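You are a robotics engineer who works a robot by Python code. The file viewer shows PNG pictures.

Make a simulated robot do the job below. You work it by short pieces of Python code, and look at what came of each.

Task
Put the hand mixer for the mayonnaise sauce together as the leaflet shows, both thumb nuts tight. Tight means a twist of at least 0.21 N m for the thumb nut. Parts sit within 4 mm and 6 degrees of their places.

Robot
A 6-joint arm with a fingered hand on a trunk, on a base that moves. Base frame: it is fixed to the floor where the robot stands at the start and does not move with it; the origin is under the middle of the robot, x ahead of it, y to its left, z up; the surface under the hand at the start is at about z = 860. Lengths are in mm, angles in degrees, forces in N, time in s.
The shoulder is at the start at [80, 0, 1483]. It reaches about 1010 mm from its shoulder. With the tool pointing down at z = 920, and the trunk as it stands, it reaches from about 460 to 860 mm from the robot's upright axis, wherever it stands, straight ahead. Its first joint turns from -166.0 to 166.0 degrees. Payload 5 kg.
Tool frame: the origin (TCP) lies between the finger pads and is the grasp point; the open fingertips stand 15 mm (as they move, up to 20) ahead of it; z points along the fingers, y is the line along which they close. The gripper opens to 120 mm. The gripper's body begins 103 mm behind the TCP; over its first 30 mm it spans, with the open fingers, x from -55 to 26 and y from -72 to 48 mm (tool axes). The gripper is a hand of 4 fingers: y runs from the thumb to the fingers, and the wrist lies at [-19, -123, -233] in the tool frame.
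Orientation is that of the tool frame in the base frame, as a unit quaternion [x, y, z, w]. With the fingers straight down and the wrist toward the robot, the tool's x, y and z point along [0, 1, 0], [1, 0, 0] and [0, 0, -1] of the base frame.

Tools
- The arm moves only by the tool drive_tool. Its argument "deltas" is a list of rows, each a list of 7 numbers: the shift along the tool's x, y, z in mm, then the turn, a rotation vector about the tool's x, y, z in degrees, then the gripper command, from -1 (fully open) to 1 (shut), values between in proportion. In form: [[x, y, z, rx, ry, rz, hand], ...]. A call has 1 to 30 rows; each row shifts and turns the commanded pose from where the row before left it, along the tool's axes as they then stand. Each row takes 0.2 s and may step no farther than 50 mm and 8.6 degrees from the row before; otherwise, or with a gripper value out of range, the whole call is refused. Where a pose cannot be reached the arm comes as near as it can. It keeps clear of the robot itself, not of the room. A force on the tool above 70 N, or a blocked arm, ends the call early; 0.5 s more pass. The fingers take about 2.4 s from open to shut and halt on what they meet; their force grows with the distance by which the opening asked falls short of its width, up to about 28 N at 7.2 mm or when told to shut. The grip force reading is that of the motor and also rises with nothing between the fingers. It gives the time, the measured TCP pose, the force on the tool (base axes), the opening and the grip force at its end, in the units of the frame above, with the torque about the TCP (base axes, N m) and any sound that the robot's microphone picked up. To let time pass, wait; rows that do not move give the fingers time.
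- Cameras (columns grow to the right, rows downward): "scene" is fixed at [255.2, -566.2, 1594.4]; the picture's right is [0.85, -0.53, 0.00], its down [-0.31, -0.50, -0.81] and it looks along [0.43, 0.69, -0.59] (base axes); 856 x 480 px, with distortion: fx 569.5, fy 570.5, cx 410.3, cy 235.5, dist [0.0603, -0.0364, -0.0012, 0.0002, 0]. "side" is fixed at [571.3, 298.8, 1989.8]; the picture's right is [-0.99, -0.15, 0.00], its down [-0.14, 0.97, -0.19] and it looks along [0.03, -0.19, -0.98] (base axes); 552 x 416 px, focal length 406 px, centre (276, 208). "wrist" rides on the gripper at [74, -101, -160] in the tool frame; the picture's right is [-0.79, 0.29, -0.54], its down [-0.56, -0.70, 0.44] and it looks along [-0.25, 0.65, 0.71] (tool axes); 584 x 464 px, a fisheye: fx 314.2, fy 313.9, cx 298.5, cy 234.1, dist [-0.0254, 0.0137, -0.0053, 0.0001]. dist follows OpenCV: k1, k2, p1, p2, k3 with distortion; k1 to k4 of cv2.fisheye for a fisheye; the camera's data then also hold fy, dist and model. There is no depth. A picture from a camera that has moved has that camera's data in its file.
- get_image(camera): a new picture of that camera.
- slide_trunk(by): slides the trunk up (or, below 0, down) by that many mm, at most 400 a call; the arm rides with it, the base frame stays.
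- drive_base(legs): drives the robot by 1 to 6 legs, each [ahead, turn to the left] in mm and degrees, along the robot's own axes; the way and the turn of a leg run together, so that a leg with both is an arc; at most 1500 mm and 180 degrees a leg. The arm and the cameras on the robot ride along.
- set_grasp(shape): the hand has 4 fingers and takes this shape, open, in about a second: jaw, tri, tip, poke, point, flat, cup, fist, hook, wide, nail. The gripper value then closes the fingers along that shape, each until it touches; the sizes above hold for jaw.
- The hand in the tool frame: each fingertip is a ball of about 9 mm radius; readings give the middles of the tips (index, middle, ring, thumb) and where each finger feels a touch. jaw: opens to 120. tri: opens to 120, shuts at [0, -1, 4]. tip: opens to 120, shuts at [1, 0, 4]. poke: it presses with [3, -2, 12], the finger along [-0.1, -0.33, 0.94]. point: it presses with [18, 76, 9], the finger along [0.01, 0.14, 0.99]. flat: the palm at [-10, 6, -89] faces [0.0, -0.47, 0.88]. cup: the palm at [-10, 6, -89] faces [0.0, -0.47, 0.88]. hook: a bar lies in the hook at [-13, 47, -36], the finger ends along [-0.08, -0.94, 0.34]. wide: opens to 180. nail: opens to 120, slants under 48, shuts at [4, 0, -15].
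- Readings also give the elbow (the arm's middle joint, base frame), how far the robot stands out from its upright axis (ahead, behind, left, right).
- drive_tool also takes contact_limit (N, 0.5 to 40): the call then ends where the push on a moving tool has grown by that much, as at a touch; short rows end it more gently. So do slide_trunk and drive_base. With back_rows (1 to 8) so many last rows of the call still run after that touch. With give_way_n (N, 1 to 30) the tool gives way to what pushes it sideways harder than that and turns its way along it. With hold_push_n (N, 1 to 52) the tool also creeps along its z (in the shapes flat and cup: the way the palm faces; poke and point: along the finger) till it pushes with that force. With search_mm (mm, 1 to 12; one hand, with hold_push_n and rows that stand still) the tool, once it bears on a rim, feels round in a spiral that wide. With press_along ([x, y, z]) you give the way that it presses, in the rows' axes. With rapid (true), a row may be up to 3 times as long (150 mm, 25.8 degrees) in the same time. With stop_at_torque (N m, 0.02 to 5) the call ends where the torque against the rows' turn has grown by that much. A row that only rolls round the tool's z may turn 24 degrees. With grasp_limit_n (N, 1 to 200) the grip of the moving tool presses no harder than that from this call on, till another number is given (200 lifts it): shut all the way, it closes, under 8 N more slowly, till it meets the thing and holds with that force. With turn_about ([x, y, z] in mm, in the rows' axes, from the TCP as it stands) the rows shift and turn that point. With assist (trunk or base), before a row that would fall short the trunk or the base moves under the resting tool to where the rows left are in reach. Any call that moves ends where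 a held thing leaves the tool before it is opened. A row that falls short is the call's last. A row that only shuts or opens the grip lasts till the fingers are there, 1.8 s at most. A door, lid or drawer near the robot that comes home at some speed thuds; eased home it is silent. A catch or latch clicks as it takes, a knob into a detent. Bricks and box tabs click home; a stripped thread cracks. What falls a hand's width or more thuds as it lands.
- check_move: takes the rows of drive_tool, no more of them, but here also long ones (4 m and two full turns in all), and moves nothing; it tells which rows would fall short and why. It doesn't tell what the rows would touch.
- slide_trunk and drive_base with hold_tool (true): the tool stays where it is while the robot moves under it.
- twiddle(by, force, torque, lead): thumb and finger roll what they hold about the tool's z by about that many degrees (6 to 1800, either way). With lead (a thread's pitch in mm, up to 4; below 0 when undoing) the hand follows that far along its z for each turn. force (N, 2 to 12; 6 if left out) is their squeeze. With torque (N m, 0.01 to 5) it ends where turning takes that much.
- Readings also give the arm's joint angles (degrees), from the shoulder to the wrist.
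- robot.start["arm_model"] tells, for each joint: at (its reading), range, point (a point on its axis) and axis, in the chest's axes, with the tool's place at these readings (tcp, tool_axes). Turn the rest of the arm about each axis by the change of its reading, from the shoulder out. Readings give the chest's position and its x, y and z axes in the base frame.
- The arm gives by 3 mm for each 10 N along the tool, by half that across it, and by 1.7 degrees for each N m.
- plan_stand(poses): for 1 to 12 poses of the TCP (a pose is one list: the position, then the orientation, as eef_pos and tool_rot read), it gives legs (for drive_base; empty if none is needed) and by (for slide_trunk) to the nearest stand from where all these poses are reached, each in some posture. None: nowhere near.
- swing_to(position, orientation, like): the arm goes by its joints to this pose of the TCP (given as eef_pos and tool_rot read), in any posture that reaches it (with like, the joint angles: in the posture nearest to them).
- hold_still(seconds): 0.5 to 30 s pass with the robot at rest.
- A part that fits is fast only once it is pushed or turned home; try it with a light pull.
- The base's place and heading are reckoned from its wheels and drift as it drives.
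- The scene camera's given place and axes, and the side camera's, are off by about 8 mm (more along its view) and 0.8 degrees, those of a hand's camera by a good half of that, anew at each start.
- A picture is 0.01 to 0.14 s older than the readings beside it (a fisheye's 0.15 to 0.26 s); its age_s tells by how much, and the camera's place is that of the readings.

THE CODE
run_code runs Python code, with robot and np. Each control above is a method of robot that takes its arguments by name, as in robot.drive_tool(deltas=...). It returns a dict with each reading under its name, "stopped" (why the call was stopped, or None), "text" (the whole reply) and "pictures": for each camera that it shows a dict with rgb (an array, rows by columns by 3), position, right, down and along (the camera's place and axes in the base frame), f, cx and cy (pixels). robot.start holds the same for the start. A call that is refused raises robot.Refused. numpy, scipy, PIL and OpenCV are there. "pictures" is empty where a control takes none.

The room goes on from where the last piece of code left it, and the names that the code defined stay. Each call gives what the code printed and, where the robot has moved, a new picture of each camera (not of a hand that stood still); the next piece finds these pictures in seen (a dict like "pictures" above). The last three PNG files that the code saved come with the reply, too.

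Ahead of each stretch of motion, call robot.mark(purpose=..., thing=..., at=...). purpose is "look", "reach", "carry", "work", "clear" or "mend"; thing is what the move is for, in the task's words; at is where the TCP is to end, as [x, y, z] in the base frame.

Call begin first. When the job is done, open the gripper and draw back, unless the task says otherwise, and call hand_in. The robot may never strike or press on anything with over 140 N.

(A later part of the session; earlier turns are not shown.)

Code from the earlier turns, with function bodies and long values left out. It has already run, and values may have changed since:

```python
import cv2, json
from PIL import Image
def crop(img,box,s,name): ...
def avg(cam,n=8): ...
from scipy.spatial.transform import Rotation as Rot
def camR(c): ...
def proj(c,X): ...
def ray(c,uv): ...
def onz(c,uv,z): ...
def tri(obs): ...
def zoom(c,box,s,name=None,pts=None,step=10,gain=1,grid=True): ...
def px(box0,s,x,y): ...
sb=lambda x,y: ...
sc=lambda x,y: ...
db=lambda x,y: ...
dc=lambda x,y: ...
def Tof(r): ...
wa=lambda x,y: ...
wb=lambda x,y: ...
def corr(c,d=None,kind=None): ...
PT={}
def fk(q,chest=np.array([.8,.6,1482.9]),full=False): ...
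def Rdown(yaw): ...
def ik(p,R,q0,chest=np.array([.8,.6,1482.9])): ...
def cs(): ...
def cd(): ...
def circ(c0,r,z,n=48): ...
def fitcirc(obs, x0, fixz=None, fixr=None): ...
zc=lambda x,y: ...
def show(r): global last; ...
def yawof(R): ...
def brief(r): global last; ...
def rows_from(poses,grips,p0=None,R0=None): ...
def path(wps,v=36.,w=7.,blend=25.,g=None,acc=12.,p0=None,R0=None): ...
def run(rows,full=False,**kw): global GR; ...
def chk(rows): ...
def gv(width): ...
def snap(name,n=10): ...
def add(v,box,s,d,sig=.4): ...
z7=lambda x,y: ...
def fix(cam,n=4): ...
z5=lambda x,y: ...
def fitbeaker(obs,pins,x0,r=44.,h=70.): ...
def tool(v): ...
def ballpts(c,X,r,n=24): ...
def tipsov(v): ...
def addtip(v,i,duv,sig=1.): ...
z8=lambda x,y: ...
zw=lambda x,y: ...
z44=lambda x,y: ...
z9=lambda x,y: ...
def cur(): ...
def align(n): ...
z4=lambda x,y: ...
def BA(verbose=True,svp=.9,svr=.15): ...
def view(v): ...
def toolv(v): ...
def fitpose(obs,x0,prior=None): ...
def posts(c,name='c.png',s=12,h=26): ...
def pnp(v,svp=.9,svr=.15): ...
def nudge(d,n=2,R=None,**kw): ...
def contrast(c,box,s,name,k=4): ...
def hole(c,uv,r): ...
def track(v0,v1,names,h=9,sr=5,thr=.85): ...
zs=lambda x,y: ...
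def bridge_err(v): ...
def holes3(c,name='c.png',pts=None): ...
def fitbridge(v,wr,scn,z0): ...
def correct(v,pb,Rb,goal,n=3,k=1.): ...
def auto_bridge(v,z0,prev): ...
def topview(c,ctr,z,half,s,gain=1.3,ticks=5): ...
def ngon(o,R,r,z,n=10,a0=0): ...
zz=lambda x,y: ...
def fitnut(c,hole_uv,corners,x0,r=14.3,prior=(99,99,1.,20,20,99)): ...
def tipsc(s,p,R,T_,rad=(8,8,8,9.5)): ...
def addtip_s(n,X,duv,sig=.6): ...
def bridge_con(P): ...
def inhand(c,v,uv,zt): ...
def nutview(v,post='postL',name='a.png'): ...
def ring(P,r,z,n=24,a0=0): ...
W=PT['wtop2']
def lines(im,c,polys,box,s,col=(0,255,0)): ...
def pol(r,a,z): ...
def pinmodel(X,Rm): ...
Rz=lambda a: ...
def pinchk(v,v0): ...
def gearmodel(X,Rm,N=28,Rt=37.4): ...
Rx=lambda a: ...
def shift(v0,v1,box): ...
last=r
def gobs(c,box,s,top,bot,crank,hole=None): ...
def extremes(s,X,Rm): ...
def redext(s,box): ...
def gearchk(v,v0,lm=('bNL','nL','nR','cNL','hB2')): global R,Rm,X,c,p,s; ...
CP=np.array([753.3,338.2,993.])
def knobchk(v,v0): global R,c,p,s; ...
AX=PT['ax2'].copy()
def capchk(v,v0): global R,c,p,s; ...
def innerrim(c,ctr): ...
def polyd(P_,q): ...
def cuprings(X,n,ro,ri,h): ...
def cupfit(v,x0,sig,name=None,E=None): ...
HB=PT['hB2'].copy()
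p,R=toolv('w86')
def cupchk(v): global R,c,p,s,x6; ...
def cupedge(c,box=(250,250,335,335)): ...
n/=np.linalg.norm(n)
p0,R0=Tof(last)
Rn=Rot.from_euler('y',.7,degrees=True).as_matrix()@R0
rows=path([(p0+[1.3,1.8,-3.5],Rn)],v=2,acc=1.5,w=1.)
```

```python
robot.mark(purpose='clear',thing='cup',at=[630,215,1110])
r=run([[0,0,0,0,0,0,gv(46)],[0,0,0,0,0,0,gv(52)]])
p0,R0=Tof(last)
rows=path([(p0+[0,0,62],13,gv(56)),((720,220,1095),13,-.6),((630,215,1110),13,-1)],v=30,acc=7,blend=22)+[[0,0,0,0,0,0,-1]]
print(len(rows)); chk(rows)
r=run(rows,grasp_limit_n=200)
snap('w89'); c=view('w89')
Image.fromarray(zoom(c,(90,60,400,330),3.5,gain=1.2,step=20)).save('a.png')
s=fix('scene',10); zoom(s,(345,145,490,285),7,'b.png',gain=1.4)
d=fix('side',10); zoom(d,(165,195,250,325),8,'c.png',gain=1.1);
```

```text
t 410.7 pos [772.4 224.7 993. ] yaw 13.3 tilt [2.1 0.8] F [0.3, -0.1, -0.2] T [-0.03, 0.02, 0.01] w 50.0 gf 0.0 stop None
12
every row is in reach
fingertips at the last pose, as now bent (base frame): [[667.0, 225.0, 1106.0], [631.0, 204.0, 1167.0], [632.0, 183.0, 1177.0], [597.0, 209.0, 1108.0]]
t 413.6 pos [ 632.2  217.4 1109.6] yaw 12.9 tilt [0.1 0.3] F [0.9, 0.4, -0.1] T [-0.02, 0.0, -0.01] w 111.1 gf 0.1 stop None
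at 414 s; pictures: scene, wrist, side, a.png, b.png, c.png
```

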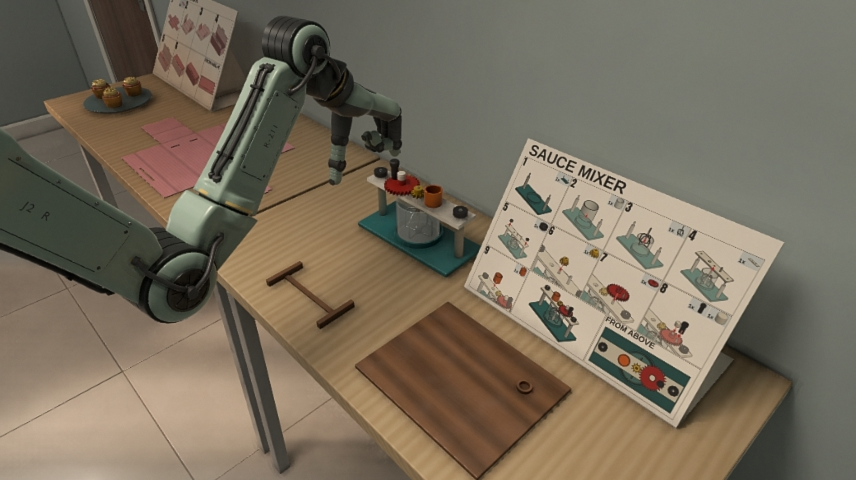

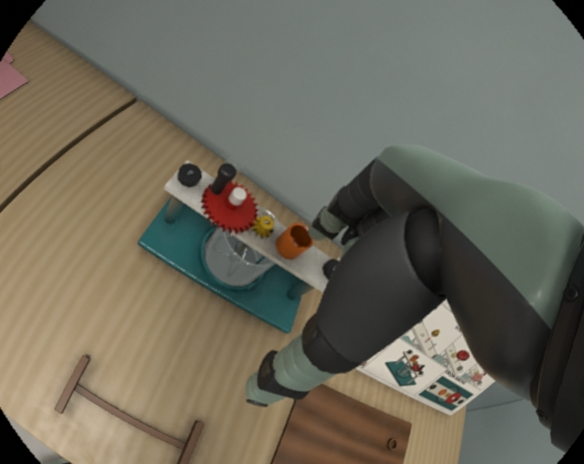

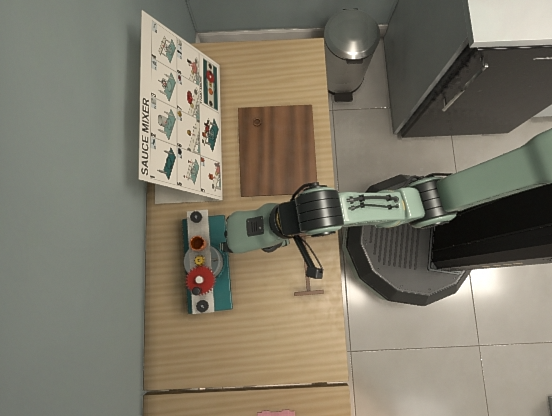

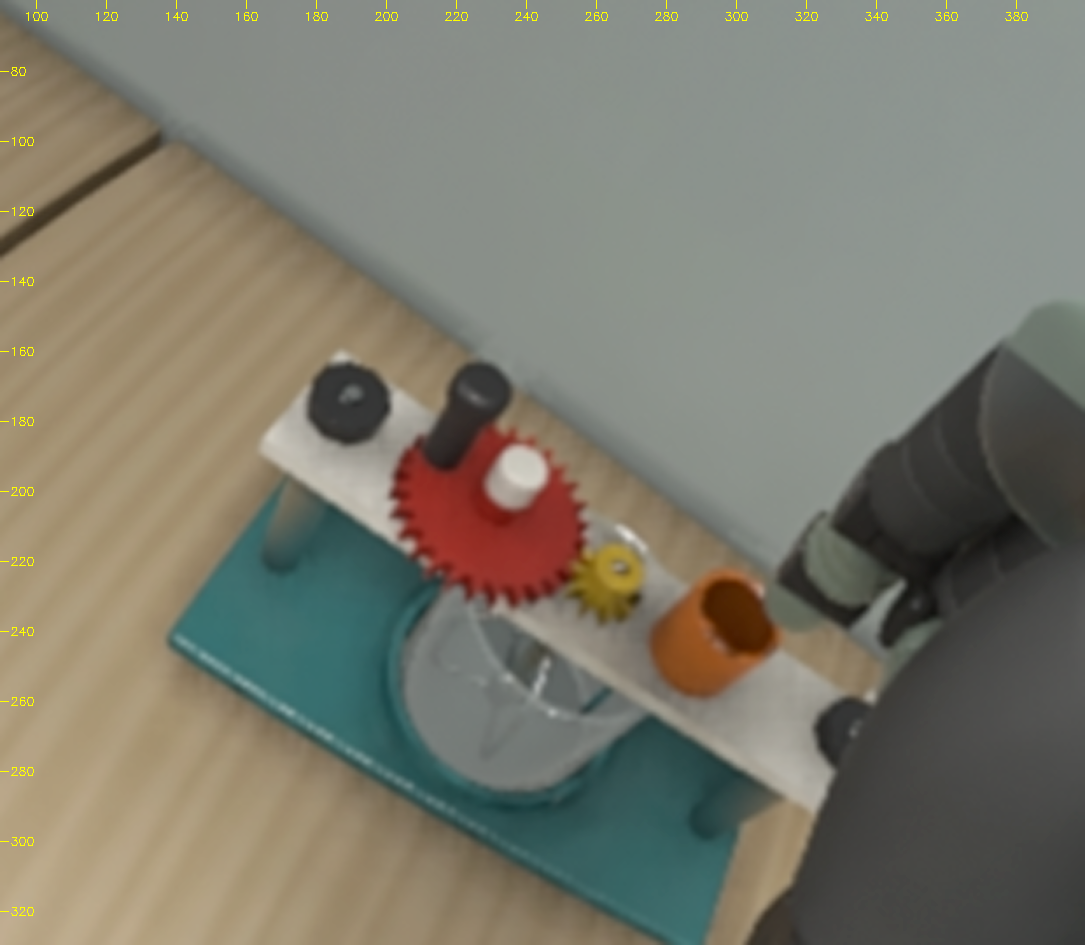

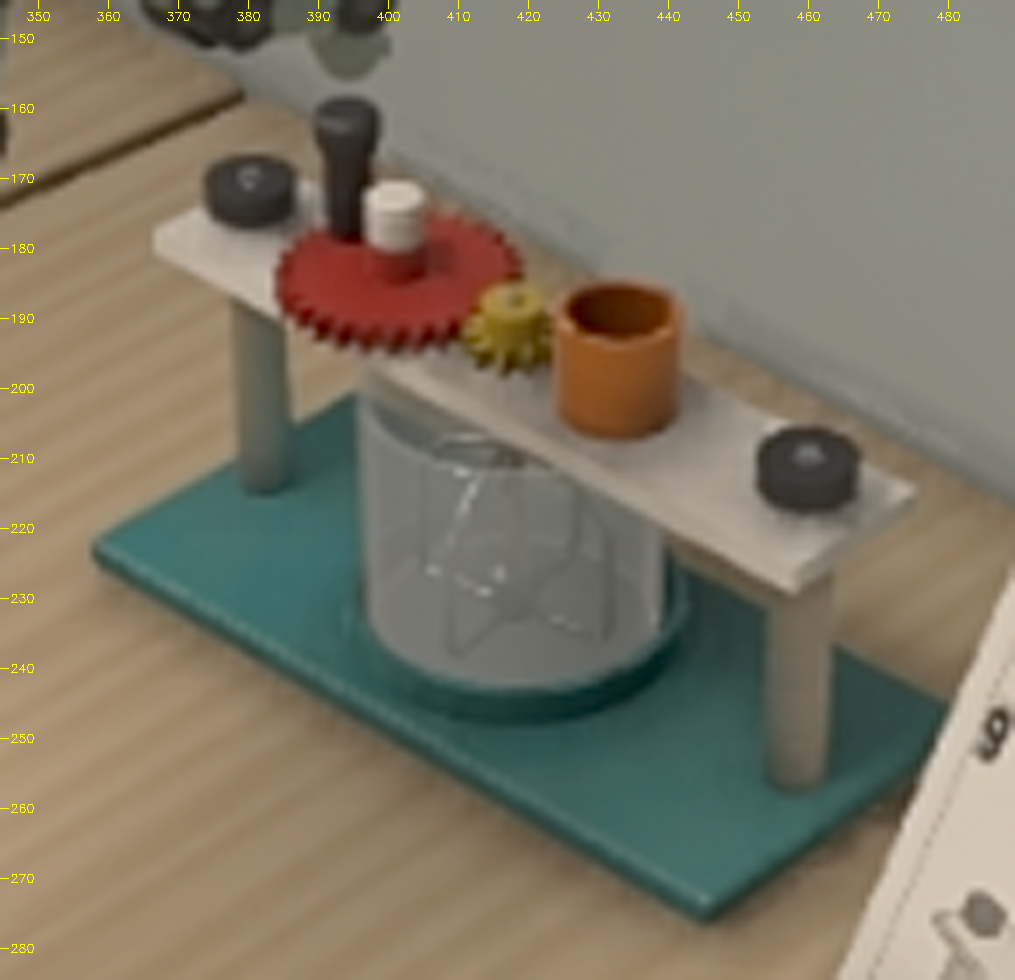

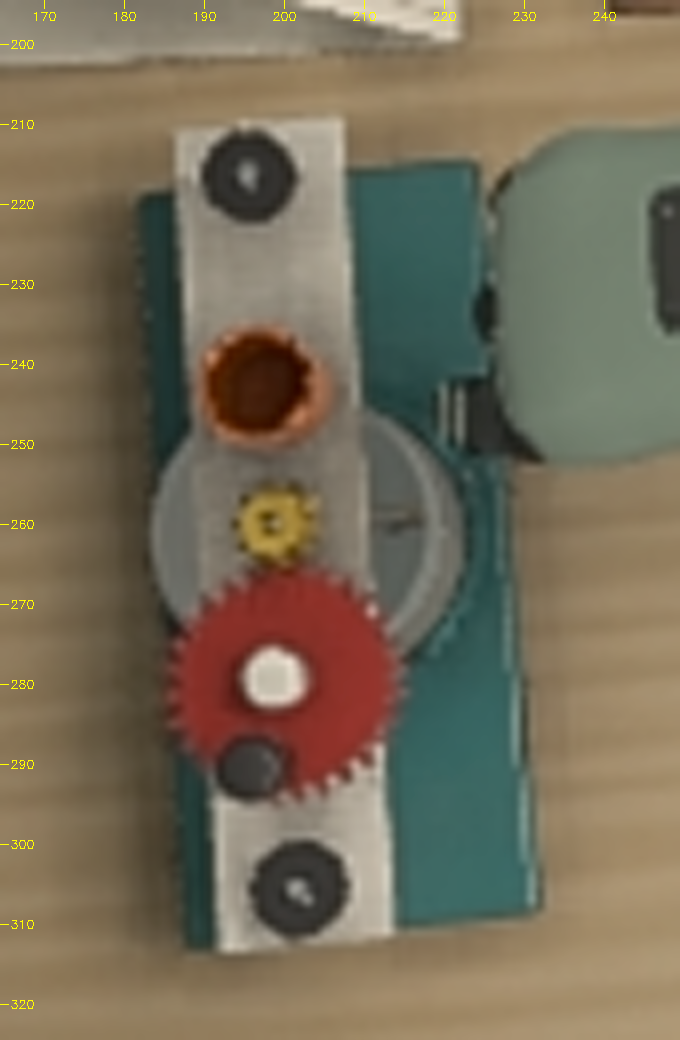

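```python
track('w86','w89',['bNL','bNR','nL','cNL'],h=11,sr=6,thr=.8); c=view('w89')
zb=970.6
M=[ring(HB,18,zb),ring(HB,18,zb+32),ring(W,9.3,zb+18),ring(AX,37.2,zb+8,48),ring(AX,8.3,zb+20),ring(AX,8.3,zb+34),ring(CP,7.5,zb+8),ring(CP,10,zb+45),ring(PT['postL'],14,zb+14),ring(PT['postR'],14,zb+14)]
M=[np.vstack([m,m[:1]]) for m in M]
bb=(362,150,480,235); Image.fromarray(lines(zoom(s,bb,10,gain=1.4),s,M,bb,10)).save('a.png')
bb=(160,152,340,290); Image.fromarray(lines(zoom(c,bb,6,gain=1.3),c,M,bb,6)).save('b.png')
s0=cs(); d0=cd()
D1=np.clip(np.abs(s['rgb'].astype(int)-s0['rgb'].astype(int)).max(2)*4,0,255).astype(np.uint8)
D2=np.clip(np.abs(d['rgb'].astype(int)-d0['rgb'].astype(int)).max(2)*4,0,255).astype(np.uint8)
out=np.zeros((480,856+552),np.uint8); out[:,:856]=D1; out[:416,856:]=D2; Image.fromarray(out).save('c.png')
```

```text
bNL 0.95 [-1.2  0.2]; bNR 0.85 [-3.2 -0.8]; nL 0.83 [-1.5  0. ]; cNL 0.89 [-1.   0.5]; 
w89 [1.29, -0.31, -1.81, 0.02, -0.27, 0.13] [-0.5 -1.3  2.8  1.4 -0.2  0.8 -1.3 -1. ]
at 414 s; pictures: a.png, b.png, c.png
```

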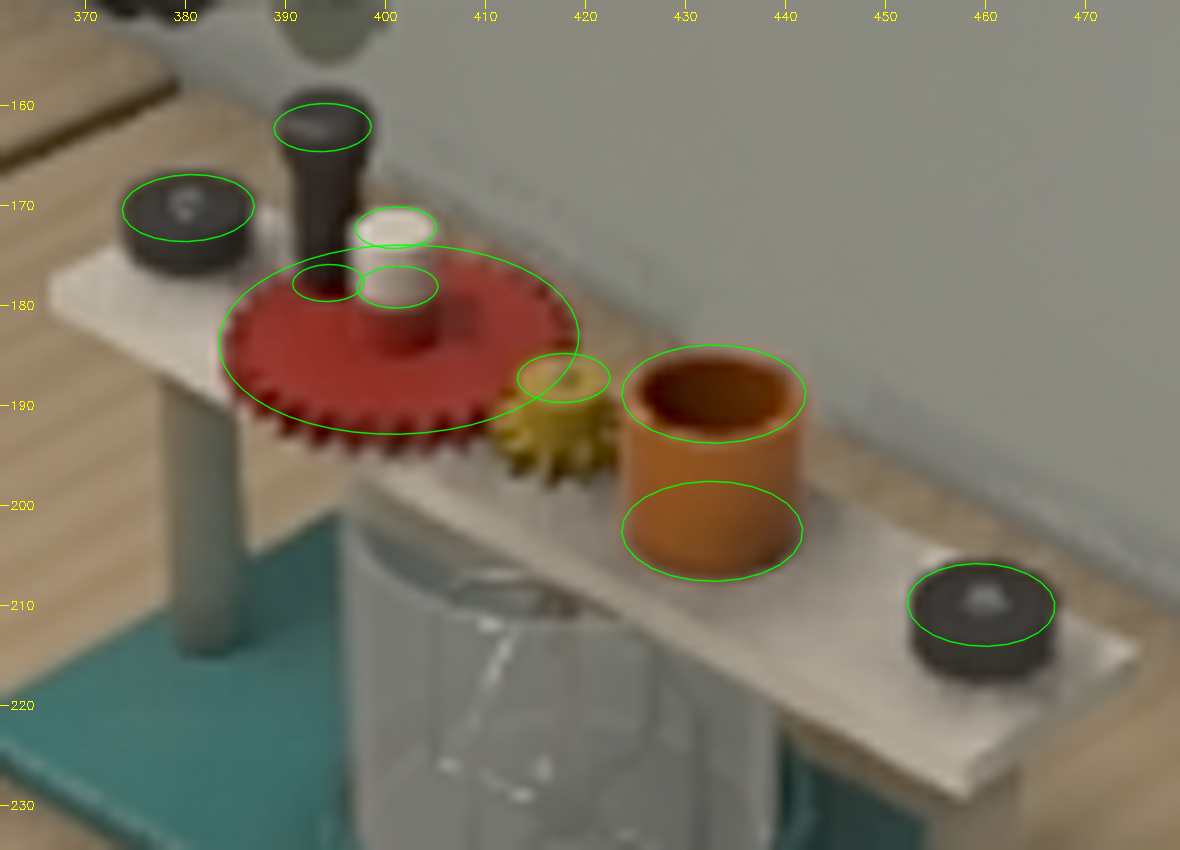

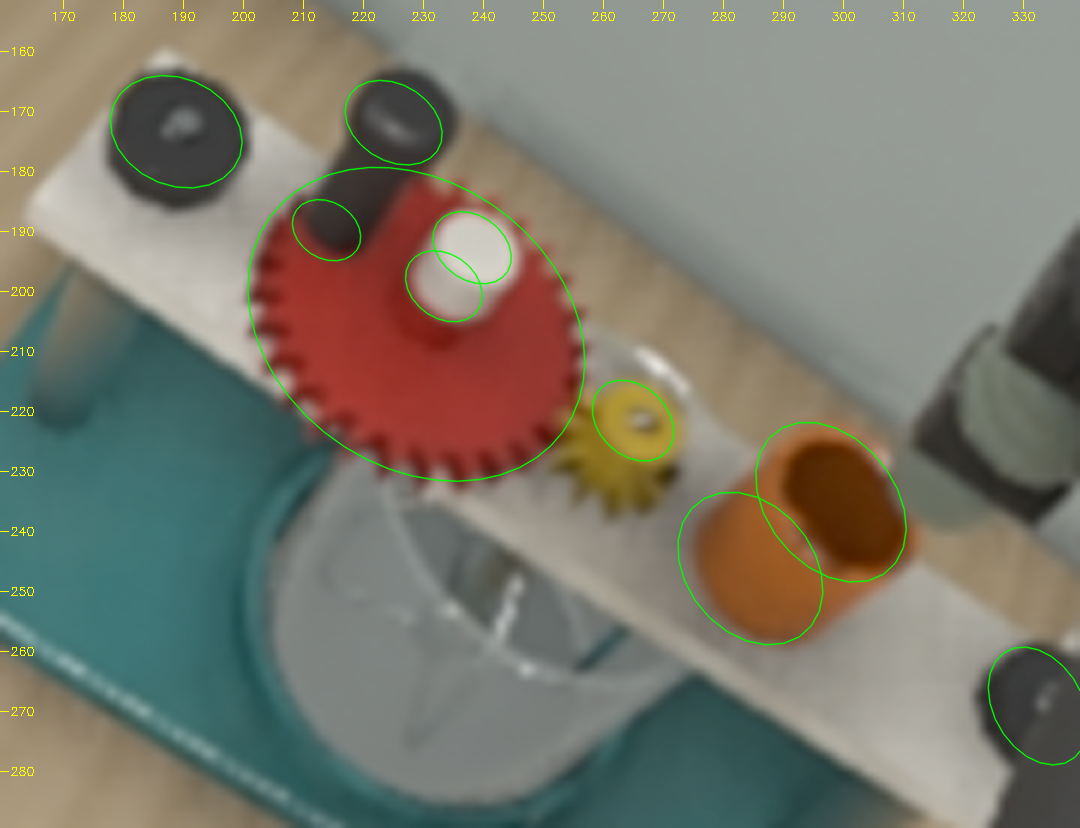

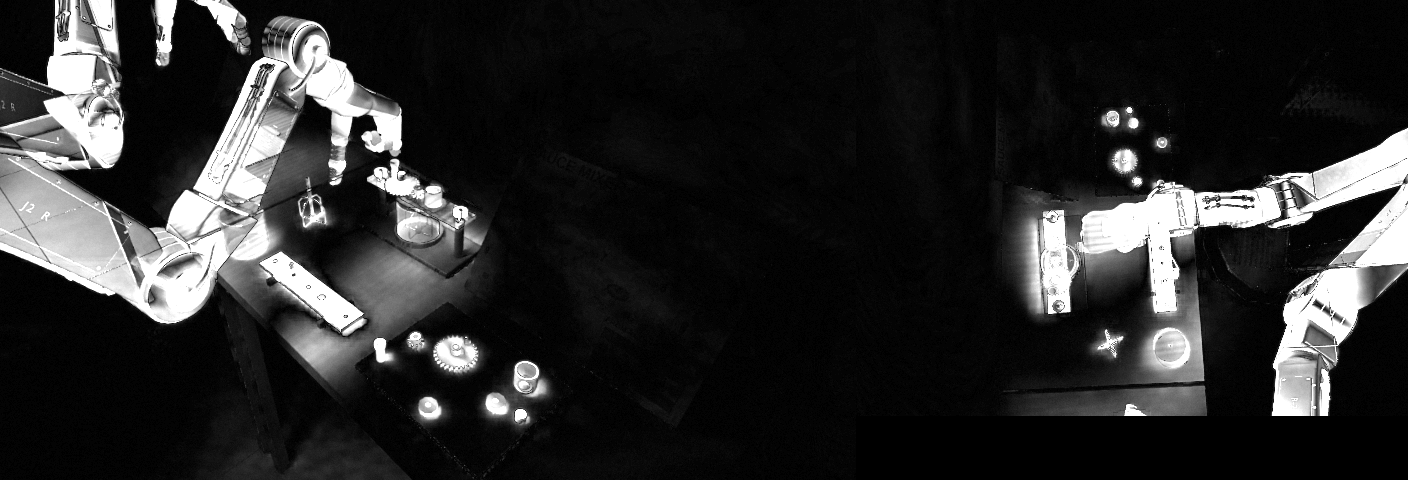

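Request:
hand_in()

```text
Handed in.
```

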